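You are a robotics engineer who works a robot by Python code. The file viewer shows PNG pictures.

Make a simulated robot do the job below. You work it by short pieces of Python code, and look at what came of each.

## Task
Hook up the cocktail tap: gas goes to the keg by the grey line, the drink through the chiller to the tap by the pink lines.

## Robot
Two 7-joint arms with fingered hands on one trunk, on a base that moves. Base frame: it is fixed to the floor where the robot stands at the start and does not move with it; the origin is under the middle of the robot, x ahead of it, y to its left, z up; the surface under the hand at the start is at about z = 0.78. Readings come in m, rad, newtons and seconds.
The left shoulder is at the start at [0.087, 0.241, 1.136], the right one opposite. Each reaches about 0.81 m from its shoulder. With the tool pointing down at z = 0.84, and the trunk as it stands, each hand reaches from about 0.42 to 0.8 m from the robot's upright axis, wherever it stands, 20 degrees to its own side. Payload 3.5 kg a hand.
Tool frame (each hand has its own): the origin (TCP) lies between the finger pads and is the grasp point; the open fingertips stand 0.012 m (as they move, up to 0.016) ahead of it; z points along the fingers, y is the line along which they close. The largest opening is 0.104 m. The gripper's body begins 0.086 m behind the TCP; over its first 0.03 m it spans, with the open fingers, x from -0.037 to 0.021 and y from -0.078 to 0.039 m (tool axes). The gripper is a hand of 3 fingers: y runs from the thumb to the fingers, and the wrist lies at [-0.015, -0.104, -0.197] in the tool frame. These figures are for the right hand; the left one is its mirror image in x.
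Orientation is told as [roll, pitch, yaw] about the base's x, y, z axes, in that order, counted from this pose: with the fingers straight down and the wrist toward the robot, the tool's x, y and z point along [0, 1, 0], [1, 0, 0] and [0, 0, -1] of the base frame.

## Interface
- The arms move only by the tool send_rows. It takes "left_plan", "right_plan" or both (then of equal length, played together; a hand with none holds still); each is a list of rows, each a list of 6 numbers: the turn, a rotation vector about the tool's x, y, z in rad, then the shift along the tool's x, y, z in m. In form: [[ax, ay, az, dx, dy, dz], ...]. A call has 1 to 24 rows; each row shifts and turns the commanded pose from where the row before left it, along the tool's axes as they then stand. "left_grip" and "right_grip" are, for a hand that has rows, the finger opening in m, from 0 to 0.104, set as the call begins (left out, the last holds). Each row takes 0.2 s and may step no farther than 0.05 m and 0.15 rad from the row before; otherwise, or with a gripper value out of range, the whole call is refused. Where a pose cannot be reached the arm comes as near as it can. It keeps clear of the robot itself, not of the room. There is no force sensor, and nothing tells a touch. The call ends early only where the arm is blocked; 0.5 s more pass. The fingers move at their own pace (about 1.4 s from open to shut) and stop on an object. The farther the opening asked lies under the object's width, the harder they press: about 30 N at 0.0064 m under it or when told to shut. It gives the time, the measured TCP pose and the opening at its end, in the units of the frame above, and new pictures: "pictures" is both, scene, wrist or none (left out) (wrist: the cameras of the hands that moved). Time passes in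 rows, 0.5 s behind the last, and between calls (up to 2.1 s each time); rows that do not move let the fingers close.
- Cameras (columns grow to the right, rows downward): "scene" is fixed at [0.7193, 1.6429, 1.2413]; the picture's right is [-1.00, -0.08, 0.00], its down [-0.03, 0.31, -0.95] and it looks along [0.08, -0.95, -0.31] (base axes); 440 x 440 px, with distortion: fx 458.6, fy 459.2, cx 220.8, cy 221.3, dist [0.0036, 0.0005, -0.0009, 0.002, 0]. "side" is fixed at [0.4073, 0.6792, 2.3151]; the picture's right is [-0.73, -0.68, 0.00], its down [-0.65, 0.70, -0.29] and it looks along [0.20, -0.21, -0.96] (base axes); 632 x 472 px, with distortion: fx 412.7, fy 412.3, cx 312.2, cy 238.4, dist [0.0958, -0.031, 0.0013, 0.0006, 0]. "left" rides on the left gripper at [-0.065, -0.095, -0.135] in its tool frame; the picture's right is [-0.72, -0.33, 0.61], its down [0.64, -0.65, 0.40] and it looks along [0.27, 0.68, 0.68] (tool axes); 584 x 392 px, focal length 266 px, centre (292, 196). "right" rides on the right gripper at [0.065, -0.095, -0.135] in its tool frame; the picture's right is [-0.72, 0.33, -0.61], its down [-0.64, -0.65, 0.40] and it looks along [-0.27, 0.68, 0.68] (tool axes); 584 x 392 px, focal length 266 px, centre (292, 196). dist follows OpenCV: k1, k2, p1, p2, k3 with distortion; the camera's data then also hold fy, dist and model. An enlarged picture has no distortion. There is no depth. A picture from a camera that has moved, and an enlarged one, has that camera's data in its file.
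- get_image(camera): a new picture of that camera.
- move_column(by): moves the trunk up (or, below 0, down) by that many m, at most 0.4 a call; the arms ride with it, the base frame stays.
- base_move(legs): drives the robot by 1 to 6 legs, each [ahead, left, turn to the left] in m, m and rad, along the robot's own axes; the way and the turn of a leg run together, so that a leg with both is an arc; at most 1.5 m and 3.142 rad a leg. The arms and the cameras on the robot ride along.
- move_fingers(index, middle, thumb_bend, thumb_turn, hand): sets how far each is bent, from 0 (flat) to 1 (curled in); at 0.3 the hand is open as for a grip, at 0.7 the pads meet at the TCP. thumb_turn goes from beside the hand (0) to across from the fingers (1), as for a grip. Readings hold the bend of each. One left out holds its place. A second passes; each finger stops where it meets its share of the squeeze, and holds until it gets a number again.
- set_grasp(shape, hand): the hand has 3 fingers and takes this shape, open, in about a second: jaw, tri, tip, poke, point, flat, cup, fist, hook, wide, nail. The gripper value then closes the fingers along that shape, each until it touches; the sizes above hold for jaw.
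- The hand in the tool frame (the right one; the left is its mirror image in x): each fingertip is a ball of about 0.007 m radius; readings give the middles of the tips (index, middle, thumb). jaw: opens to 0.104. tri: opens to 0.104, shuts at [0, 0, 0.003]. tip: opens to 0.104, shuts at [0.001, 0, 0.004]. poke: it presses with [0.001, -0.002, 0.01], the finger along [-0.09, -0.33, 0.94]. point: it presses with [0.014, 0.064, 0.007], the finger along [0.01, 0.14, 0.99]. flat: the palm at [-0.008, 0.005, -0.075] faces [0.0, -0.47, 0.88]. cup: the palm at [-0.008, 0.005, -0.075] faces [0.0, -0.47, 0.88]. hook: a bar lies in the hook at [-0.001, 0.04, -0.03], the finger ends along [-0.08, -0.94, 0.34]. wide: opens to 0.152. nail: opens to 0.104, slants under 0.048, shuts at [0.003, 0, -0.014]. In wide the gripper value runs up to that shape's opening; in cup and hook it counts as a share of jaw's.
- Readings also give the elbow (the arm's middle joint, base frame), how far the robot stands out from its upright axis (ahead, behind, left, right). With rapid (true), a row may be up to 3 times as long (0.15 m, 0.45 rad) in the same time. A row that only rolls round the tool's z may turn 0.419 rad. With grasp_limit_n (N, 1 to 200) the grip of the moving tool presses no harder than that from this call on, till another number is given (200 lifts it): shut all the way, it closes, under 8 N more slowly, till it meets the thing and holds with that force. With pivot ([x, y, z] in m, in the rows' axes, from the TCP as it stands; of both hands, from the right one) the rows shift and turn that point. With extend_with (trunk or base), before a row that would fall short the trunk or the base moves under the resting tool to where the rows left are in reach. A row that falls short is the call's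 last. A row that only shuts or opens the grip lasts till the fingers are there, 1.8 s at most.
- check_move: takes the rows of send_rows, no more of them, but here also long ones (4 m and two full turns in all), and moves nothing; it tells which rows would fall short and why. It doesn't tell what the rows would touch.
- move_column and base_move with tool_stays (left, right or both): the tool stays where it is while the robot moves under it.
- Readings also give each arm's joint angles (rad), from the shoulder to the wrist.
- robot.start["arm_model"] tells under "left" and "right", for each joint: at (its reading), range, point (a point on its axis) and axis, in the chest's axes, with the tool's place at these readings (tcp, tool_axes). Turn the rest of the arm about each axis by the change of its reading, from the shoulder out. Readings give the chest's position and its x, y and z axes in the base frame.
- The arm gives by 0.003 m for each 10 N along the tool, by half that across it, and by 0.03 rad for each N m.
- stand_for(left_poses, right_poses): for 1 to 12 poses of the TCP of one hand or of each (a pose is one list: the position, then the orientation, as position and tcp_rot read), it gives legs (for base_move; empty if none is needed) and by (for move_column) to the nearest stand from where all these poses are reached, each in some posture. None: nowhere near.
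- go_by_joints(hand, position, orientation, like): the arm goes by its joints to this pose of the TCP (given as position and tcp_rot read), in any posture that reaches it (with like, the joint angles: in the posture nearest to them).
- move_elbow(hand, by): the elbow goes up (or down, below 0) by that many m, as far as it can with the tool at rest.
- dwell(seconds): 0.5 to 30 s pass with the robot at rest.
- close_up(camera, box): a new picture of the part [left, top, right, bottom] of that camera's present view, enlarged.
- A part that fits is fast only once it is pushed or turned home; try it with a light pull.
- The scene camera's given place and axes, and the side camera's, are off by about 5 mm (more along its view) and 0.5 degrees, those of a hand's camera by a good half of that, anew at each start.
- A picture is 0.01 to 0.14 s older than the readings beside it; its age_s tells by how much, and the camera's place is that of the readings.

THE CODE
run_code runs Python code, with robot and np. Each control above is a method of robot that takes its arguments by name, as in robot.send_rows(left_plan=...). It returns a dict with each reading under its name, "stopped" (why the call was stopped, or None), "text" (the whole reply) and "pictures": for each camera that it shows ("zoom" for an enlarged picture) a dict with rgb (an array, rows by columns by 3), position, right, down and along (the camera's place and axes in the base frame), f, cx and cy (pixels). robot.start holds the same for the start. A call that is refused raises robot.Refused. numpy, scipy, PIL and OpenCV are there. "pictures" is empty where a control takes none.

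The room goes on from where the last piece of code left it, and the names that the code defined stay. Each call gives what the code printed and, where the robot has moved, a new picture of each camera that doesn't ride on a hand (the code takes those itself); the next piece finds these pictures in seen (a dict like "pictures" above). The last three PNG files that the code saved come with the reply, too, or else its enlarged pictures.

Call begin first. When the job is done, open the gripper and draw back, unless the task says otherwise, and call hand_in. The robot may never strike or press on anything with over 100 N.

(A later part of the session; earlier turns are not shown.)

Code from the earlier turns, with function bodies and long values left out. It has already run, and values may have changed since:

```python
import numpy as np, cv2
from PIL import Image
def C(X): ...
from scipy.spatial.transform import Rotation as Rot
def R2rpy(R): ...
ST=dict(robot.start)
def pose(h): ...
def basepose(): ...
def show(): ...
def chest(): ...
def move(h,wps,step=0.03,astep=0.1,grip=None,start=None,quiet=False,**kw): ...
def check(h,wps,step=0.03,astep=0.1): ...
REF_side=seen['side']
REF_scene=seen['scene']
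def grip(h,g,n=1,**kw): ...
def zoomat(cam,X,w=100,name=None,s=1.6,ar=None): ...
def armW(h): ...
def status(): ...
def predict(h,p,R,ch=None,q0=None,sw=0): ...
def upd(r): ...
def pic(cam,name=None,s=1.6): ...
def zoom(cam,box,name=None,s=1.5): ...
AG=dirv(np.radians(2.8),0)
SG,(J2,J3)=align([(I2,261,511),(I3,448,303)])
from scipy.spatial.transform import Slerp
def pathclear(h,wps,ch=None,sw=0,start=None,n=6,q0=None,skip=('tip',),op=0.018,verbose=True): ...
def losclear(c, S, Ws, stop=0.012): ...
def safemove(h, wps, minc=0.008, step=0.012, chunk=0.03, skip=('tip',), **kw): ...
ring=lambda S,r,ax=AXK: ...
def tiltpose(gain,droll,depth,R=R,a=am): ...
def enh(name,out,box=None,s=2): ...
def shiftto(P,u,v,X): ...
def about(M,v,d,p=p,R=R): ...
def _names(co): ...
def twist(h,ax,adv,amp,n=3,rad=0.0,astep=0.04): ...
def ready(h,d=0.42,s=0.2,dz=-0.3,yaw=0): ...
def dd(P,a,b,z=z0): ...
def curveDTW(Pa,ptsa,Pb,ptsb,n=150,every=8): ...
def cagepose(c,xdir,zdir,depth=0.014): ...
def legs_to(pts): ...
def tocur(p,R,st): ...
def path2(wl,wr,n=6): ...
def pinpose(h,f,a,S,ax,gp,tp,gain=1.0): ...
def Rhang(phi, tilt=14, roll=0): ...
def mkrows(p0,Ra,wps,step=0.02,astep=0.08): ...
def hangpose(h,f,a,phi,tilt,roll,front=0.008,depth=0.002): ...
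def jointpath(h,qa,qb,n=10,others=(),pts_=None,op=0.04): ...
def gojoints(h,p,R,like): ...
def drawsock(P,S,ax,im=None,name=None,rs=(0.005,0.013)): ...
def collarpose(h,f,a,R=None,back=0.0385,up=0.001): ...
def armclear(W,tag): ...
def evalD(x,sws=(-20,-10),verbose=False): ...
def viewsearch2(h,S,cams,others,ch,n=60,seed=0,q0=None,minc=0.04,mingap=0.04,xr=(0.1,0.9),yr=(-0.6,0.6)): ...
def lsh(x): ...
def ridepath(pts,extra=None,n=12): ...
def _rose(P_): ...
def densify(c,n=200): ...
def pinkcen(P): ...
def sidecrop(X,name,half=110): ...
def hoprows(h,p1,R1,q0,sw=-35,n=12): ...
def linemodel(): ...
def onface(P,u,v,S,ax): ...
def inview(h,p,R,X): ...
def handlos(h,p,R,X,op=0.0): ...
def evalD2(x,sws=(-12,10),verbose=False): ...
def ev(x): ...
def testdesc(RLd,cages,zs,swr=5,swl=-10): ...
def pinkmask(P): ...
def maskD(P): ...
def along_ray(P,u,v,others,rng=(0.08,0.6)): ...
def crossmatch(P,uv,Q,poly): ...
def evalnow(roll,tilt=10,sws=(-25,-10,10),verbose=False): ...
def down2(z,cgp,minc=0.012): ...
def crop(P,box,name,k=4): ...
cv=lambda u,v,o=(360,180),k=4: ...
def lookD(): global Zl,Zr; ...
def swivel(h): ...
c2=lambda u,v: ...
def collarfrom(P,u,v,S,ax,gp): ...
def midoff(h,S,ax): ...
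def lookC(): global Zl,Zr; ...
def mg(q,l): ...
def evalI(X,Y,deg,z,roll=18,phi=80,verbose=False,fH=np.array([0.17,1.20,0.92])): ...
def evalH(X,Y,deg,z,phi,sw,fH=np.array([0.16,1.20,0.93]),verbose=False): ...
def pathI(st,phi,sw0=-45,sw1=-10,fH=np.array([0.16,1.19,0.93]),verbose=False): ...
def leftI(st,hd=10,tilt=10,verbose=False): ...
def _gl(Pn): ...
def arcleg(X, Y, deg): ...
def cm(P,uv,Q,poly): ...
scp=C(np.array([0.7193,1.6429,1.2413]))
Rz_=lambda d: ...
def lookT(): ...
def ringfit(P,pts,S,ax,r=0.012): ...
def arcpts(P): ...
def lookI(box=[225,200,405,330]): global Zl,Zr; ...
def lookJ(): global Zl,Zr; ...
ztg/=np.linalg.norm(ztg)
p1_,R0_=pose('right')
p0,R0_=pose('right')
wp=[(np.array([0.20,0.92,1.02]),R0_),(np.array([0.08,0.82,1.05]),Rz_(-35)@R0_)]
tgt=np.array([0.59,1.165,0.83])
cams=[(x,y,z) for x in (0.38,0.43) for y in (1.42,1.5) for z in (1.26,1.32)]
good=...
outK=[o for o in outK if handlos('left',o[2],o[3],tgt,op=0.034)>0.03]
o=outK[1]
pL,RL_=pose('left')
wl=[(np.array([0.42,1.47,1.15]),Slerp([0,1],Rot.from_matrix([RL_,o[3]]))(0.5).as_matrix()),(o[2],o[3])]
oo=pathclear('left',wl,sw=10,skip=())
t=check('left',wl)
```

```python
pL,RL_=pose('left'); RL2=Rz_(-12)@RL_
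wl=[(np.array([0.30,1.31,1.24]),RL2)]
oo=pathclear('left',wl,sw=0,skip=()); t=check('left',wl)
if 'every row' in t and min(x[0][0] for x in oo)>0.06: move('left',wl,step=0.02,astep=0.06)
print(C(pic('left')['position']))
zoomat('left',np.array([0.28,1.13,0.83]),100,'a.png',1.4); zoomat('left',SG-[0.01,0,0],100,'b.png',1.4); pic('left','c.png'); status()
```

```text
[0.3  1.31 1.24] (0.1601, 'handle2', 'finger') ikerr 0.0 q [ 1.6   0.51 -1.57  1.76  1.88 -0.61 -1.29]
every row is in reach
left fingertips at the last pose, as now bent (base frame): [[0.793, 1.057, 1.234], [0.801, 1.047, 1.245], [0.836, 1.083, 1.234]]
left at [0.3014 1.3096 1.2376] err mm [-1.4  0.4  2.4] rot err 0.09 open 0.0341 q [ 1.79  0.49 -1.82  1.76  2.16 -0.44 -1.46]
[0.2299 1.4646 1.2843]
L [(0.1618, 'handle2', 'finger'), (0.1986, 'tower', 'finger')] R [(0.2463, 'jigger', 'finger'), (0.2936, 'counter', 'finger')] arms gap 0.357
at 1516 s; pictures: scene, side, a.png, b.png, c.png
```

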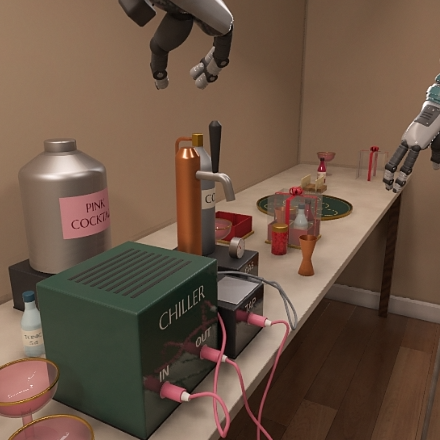

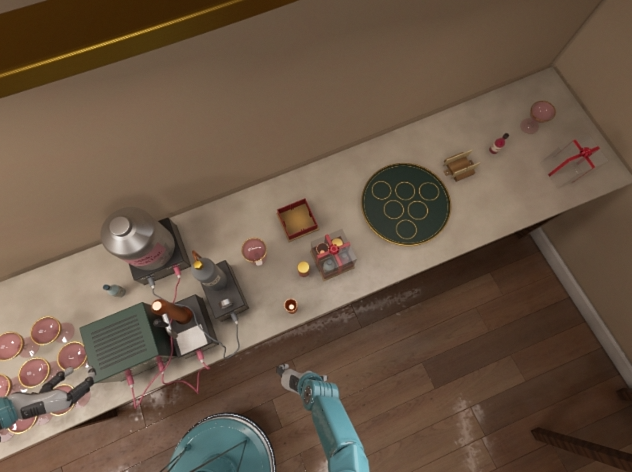

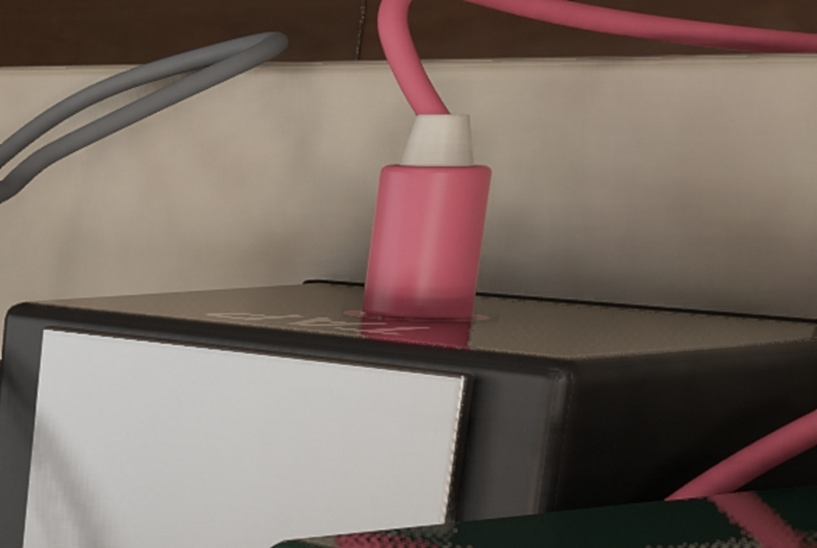

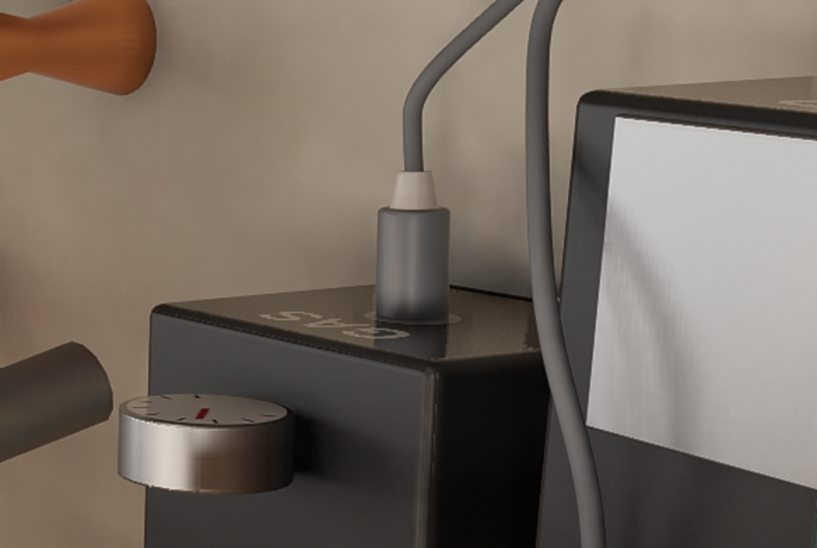

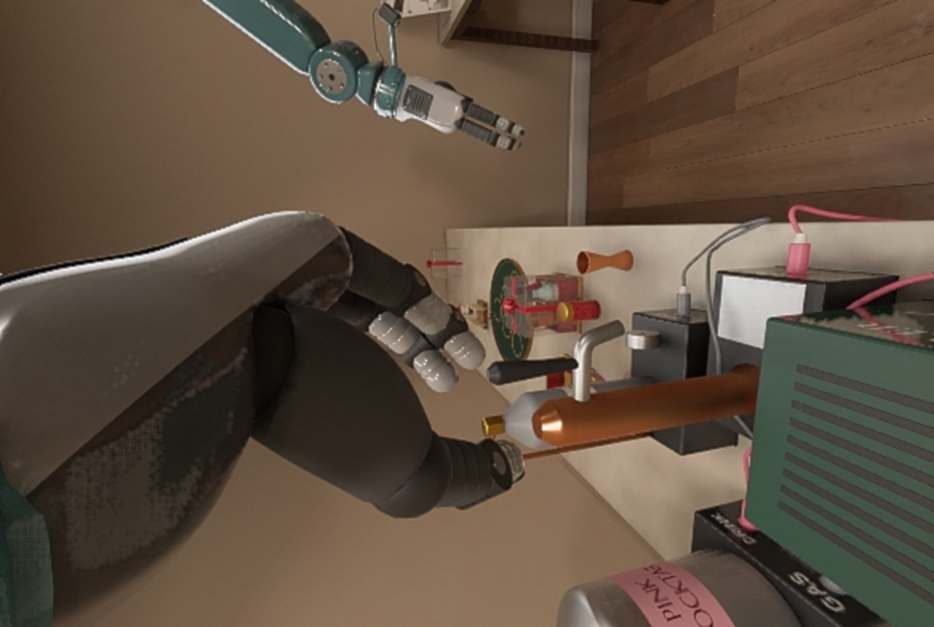

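```python
grip('left',0.10,n=3)
Wl=armW('left')[0]; b=basepose(); dv=np.array([-0.36,1.2,0])-[b[0],b[1],0]
dm=min((np.linalg.norm(Wl[:,:3]+dv*t-scp,axis=1)-Wl[:,3]).min() for t in np.linspace(0,1,11)); print('scene cam gap',dm)
route=[(-0.36,1.2,np.degrees(b[2]))]; w_=ridepath(route)
if dm>0.05 and w_>0.04:
    r=upd(robot.base_move(legs=legs_to(route))); print(r['stopped'])
upd(robot.dwell(seconds=5)); show(); status()
Pd=pic('side'); Ps=pic('scene')
def pair(A,Bb,name,s):
    a_,b_=A['rgb'],Bb['rgb']; im=np.concatenate([a_,b_],1); Image.fromarray(im).resize((int(im.shape[1]*s),int(im.shape[0]*s)),Image.LANCZOS).save(name)
pair(REF_side,Pd,'a.png',1.2); pair(REF_scene,Ps,'b.png',1.5)
d=np.abs(cv2.GaussianBlur(REF_side['rgb'],(3,3),0).astype(int)-cv2.GaussianBlur(Pd['rgb'],(3,3),0).astype(int)).max(2); Image.fromarray(np.clip(d*4,0,255).astype(np.uint8)).resize((1106,826)).save('c.png')
```

```text
left open 0.097 tips [[-0.0057, 0.0572, 0.0035], [0.0113, 0.0577, 0.0037], [-0.0005, -0.0584, 0.0016]] bend [0.32, 0.32, 0.33, 0.98]
scene cam gap 0.16866339591155327
[-0.36    1.2     3.1579] {'left': (0.1563, 'handle2', 'tip'), 'right': (0.2462, 'jigger', 'finger')}
None
t 1525.0 base [-0.3588  1.2037  3.3297] chest [-0.352   1.2018  1.3865] travel [-0.482, 0.272]
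left [0.1025 1.1707 1.2388] rpy [  42.1   -4.5 -120. ] open 0.097 elbow [-0.0761  1.5762  1.4369] q [ 1.79  0.49 -1.82  1.76  2.16 -0.44 -1.46]
right [-0.1202  0.6818  1.0514] rpy [-15.1  15.   57.7] open 0.0988 elbow [-0.3439  0.6805  1.4879] q [ 0.47  2.04 -1.37  2.03  2.38 -0.29 -1.73]
L [(0.2441, 'handle2', 'thumb'), (0.2474, 'handle', 'thumb')] R [(0.4137, 'jigger', 'finger'), (0.4211, 'counter', 'finger')] arms gap 0.357
at 1525 s; pictures: scene, side, a.png, b.png, c.png
```

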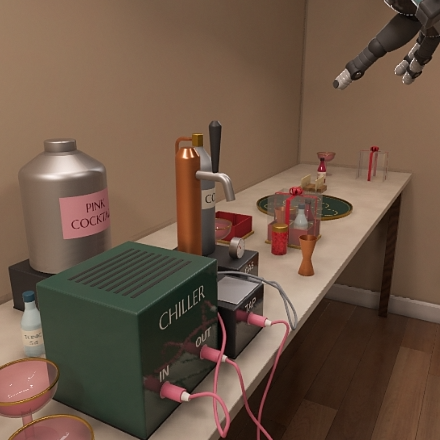

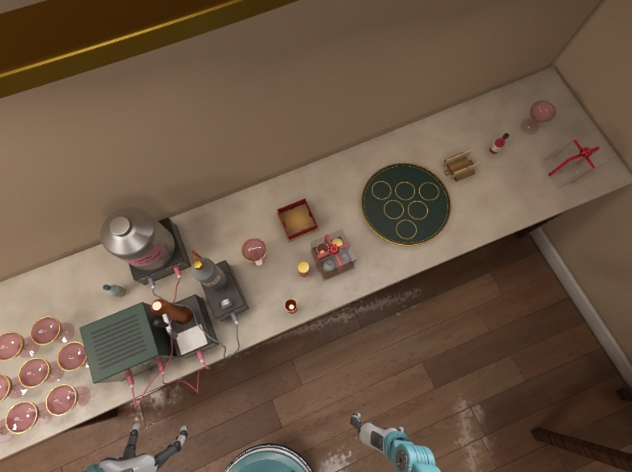

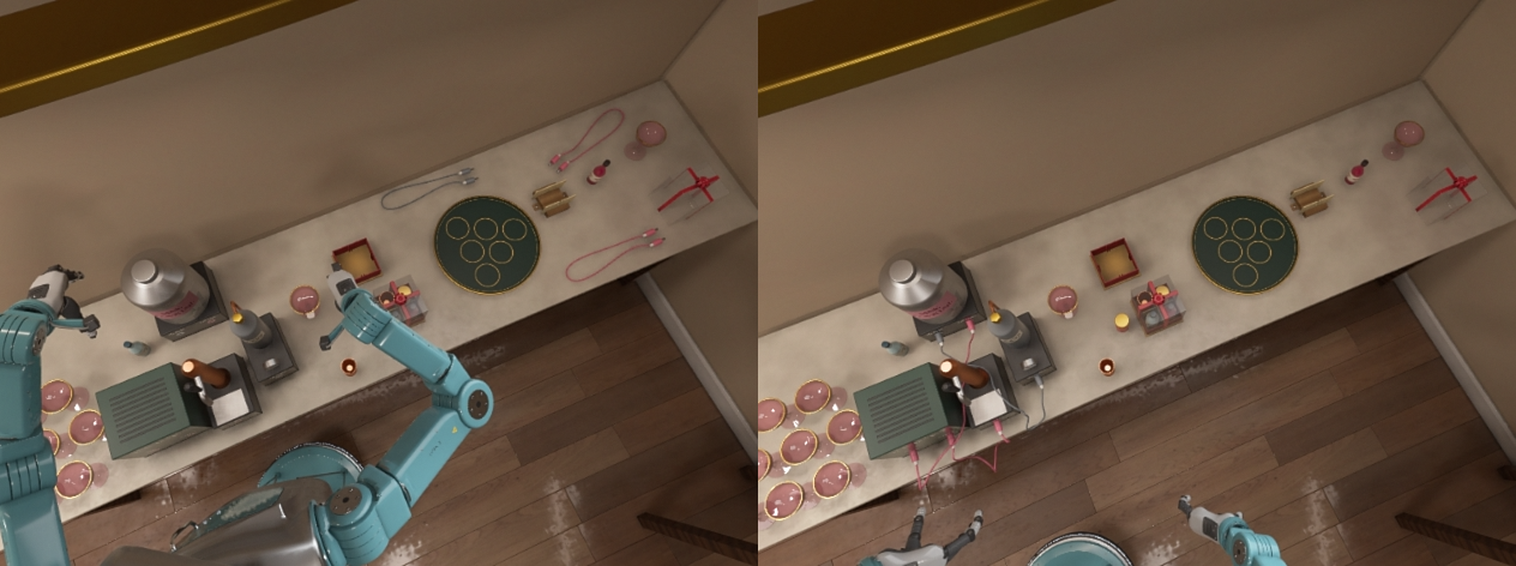

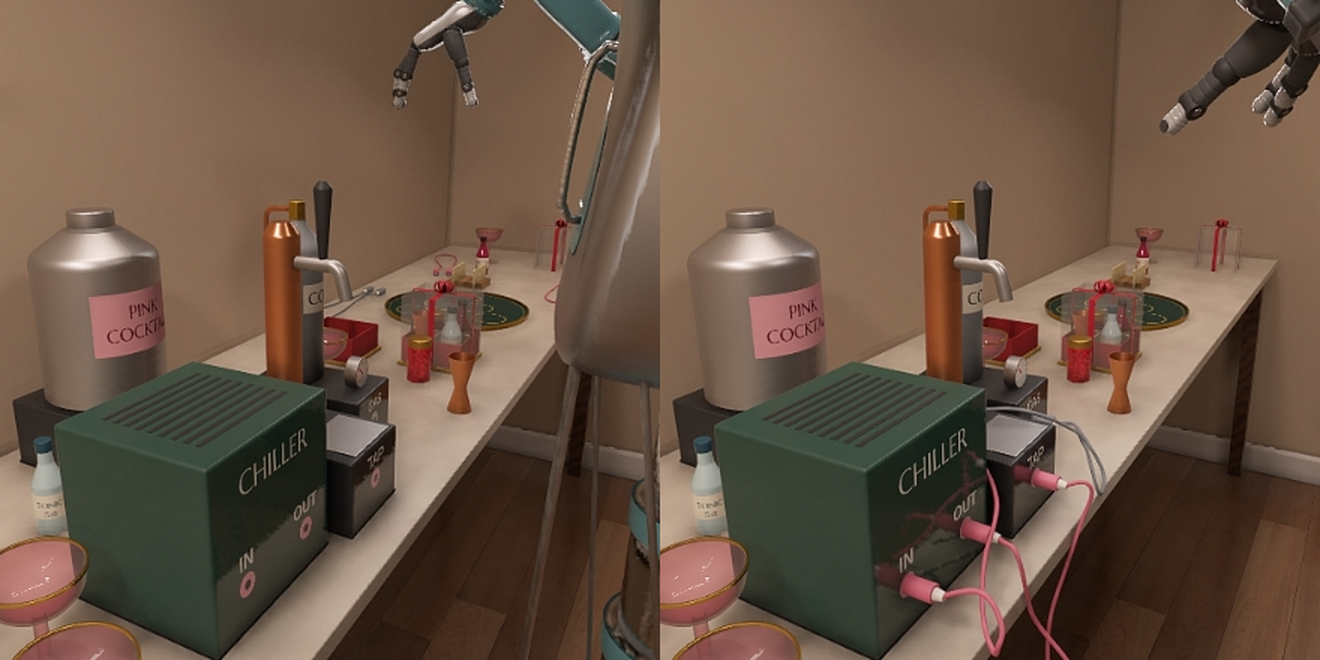

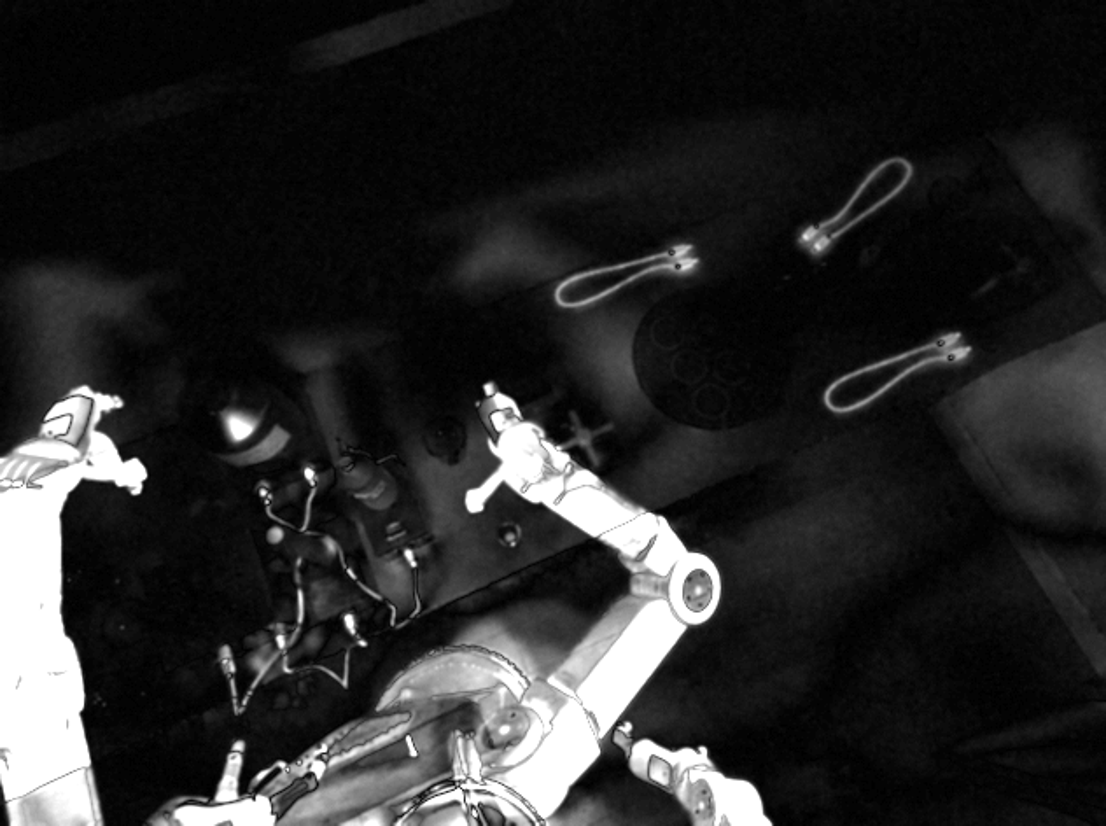

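Request:
hand_in()

```text
Handed in.
```

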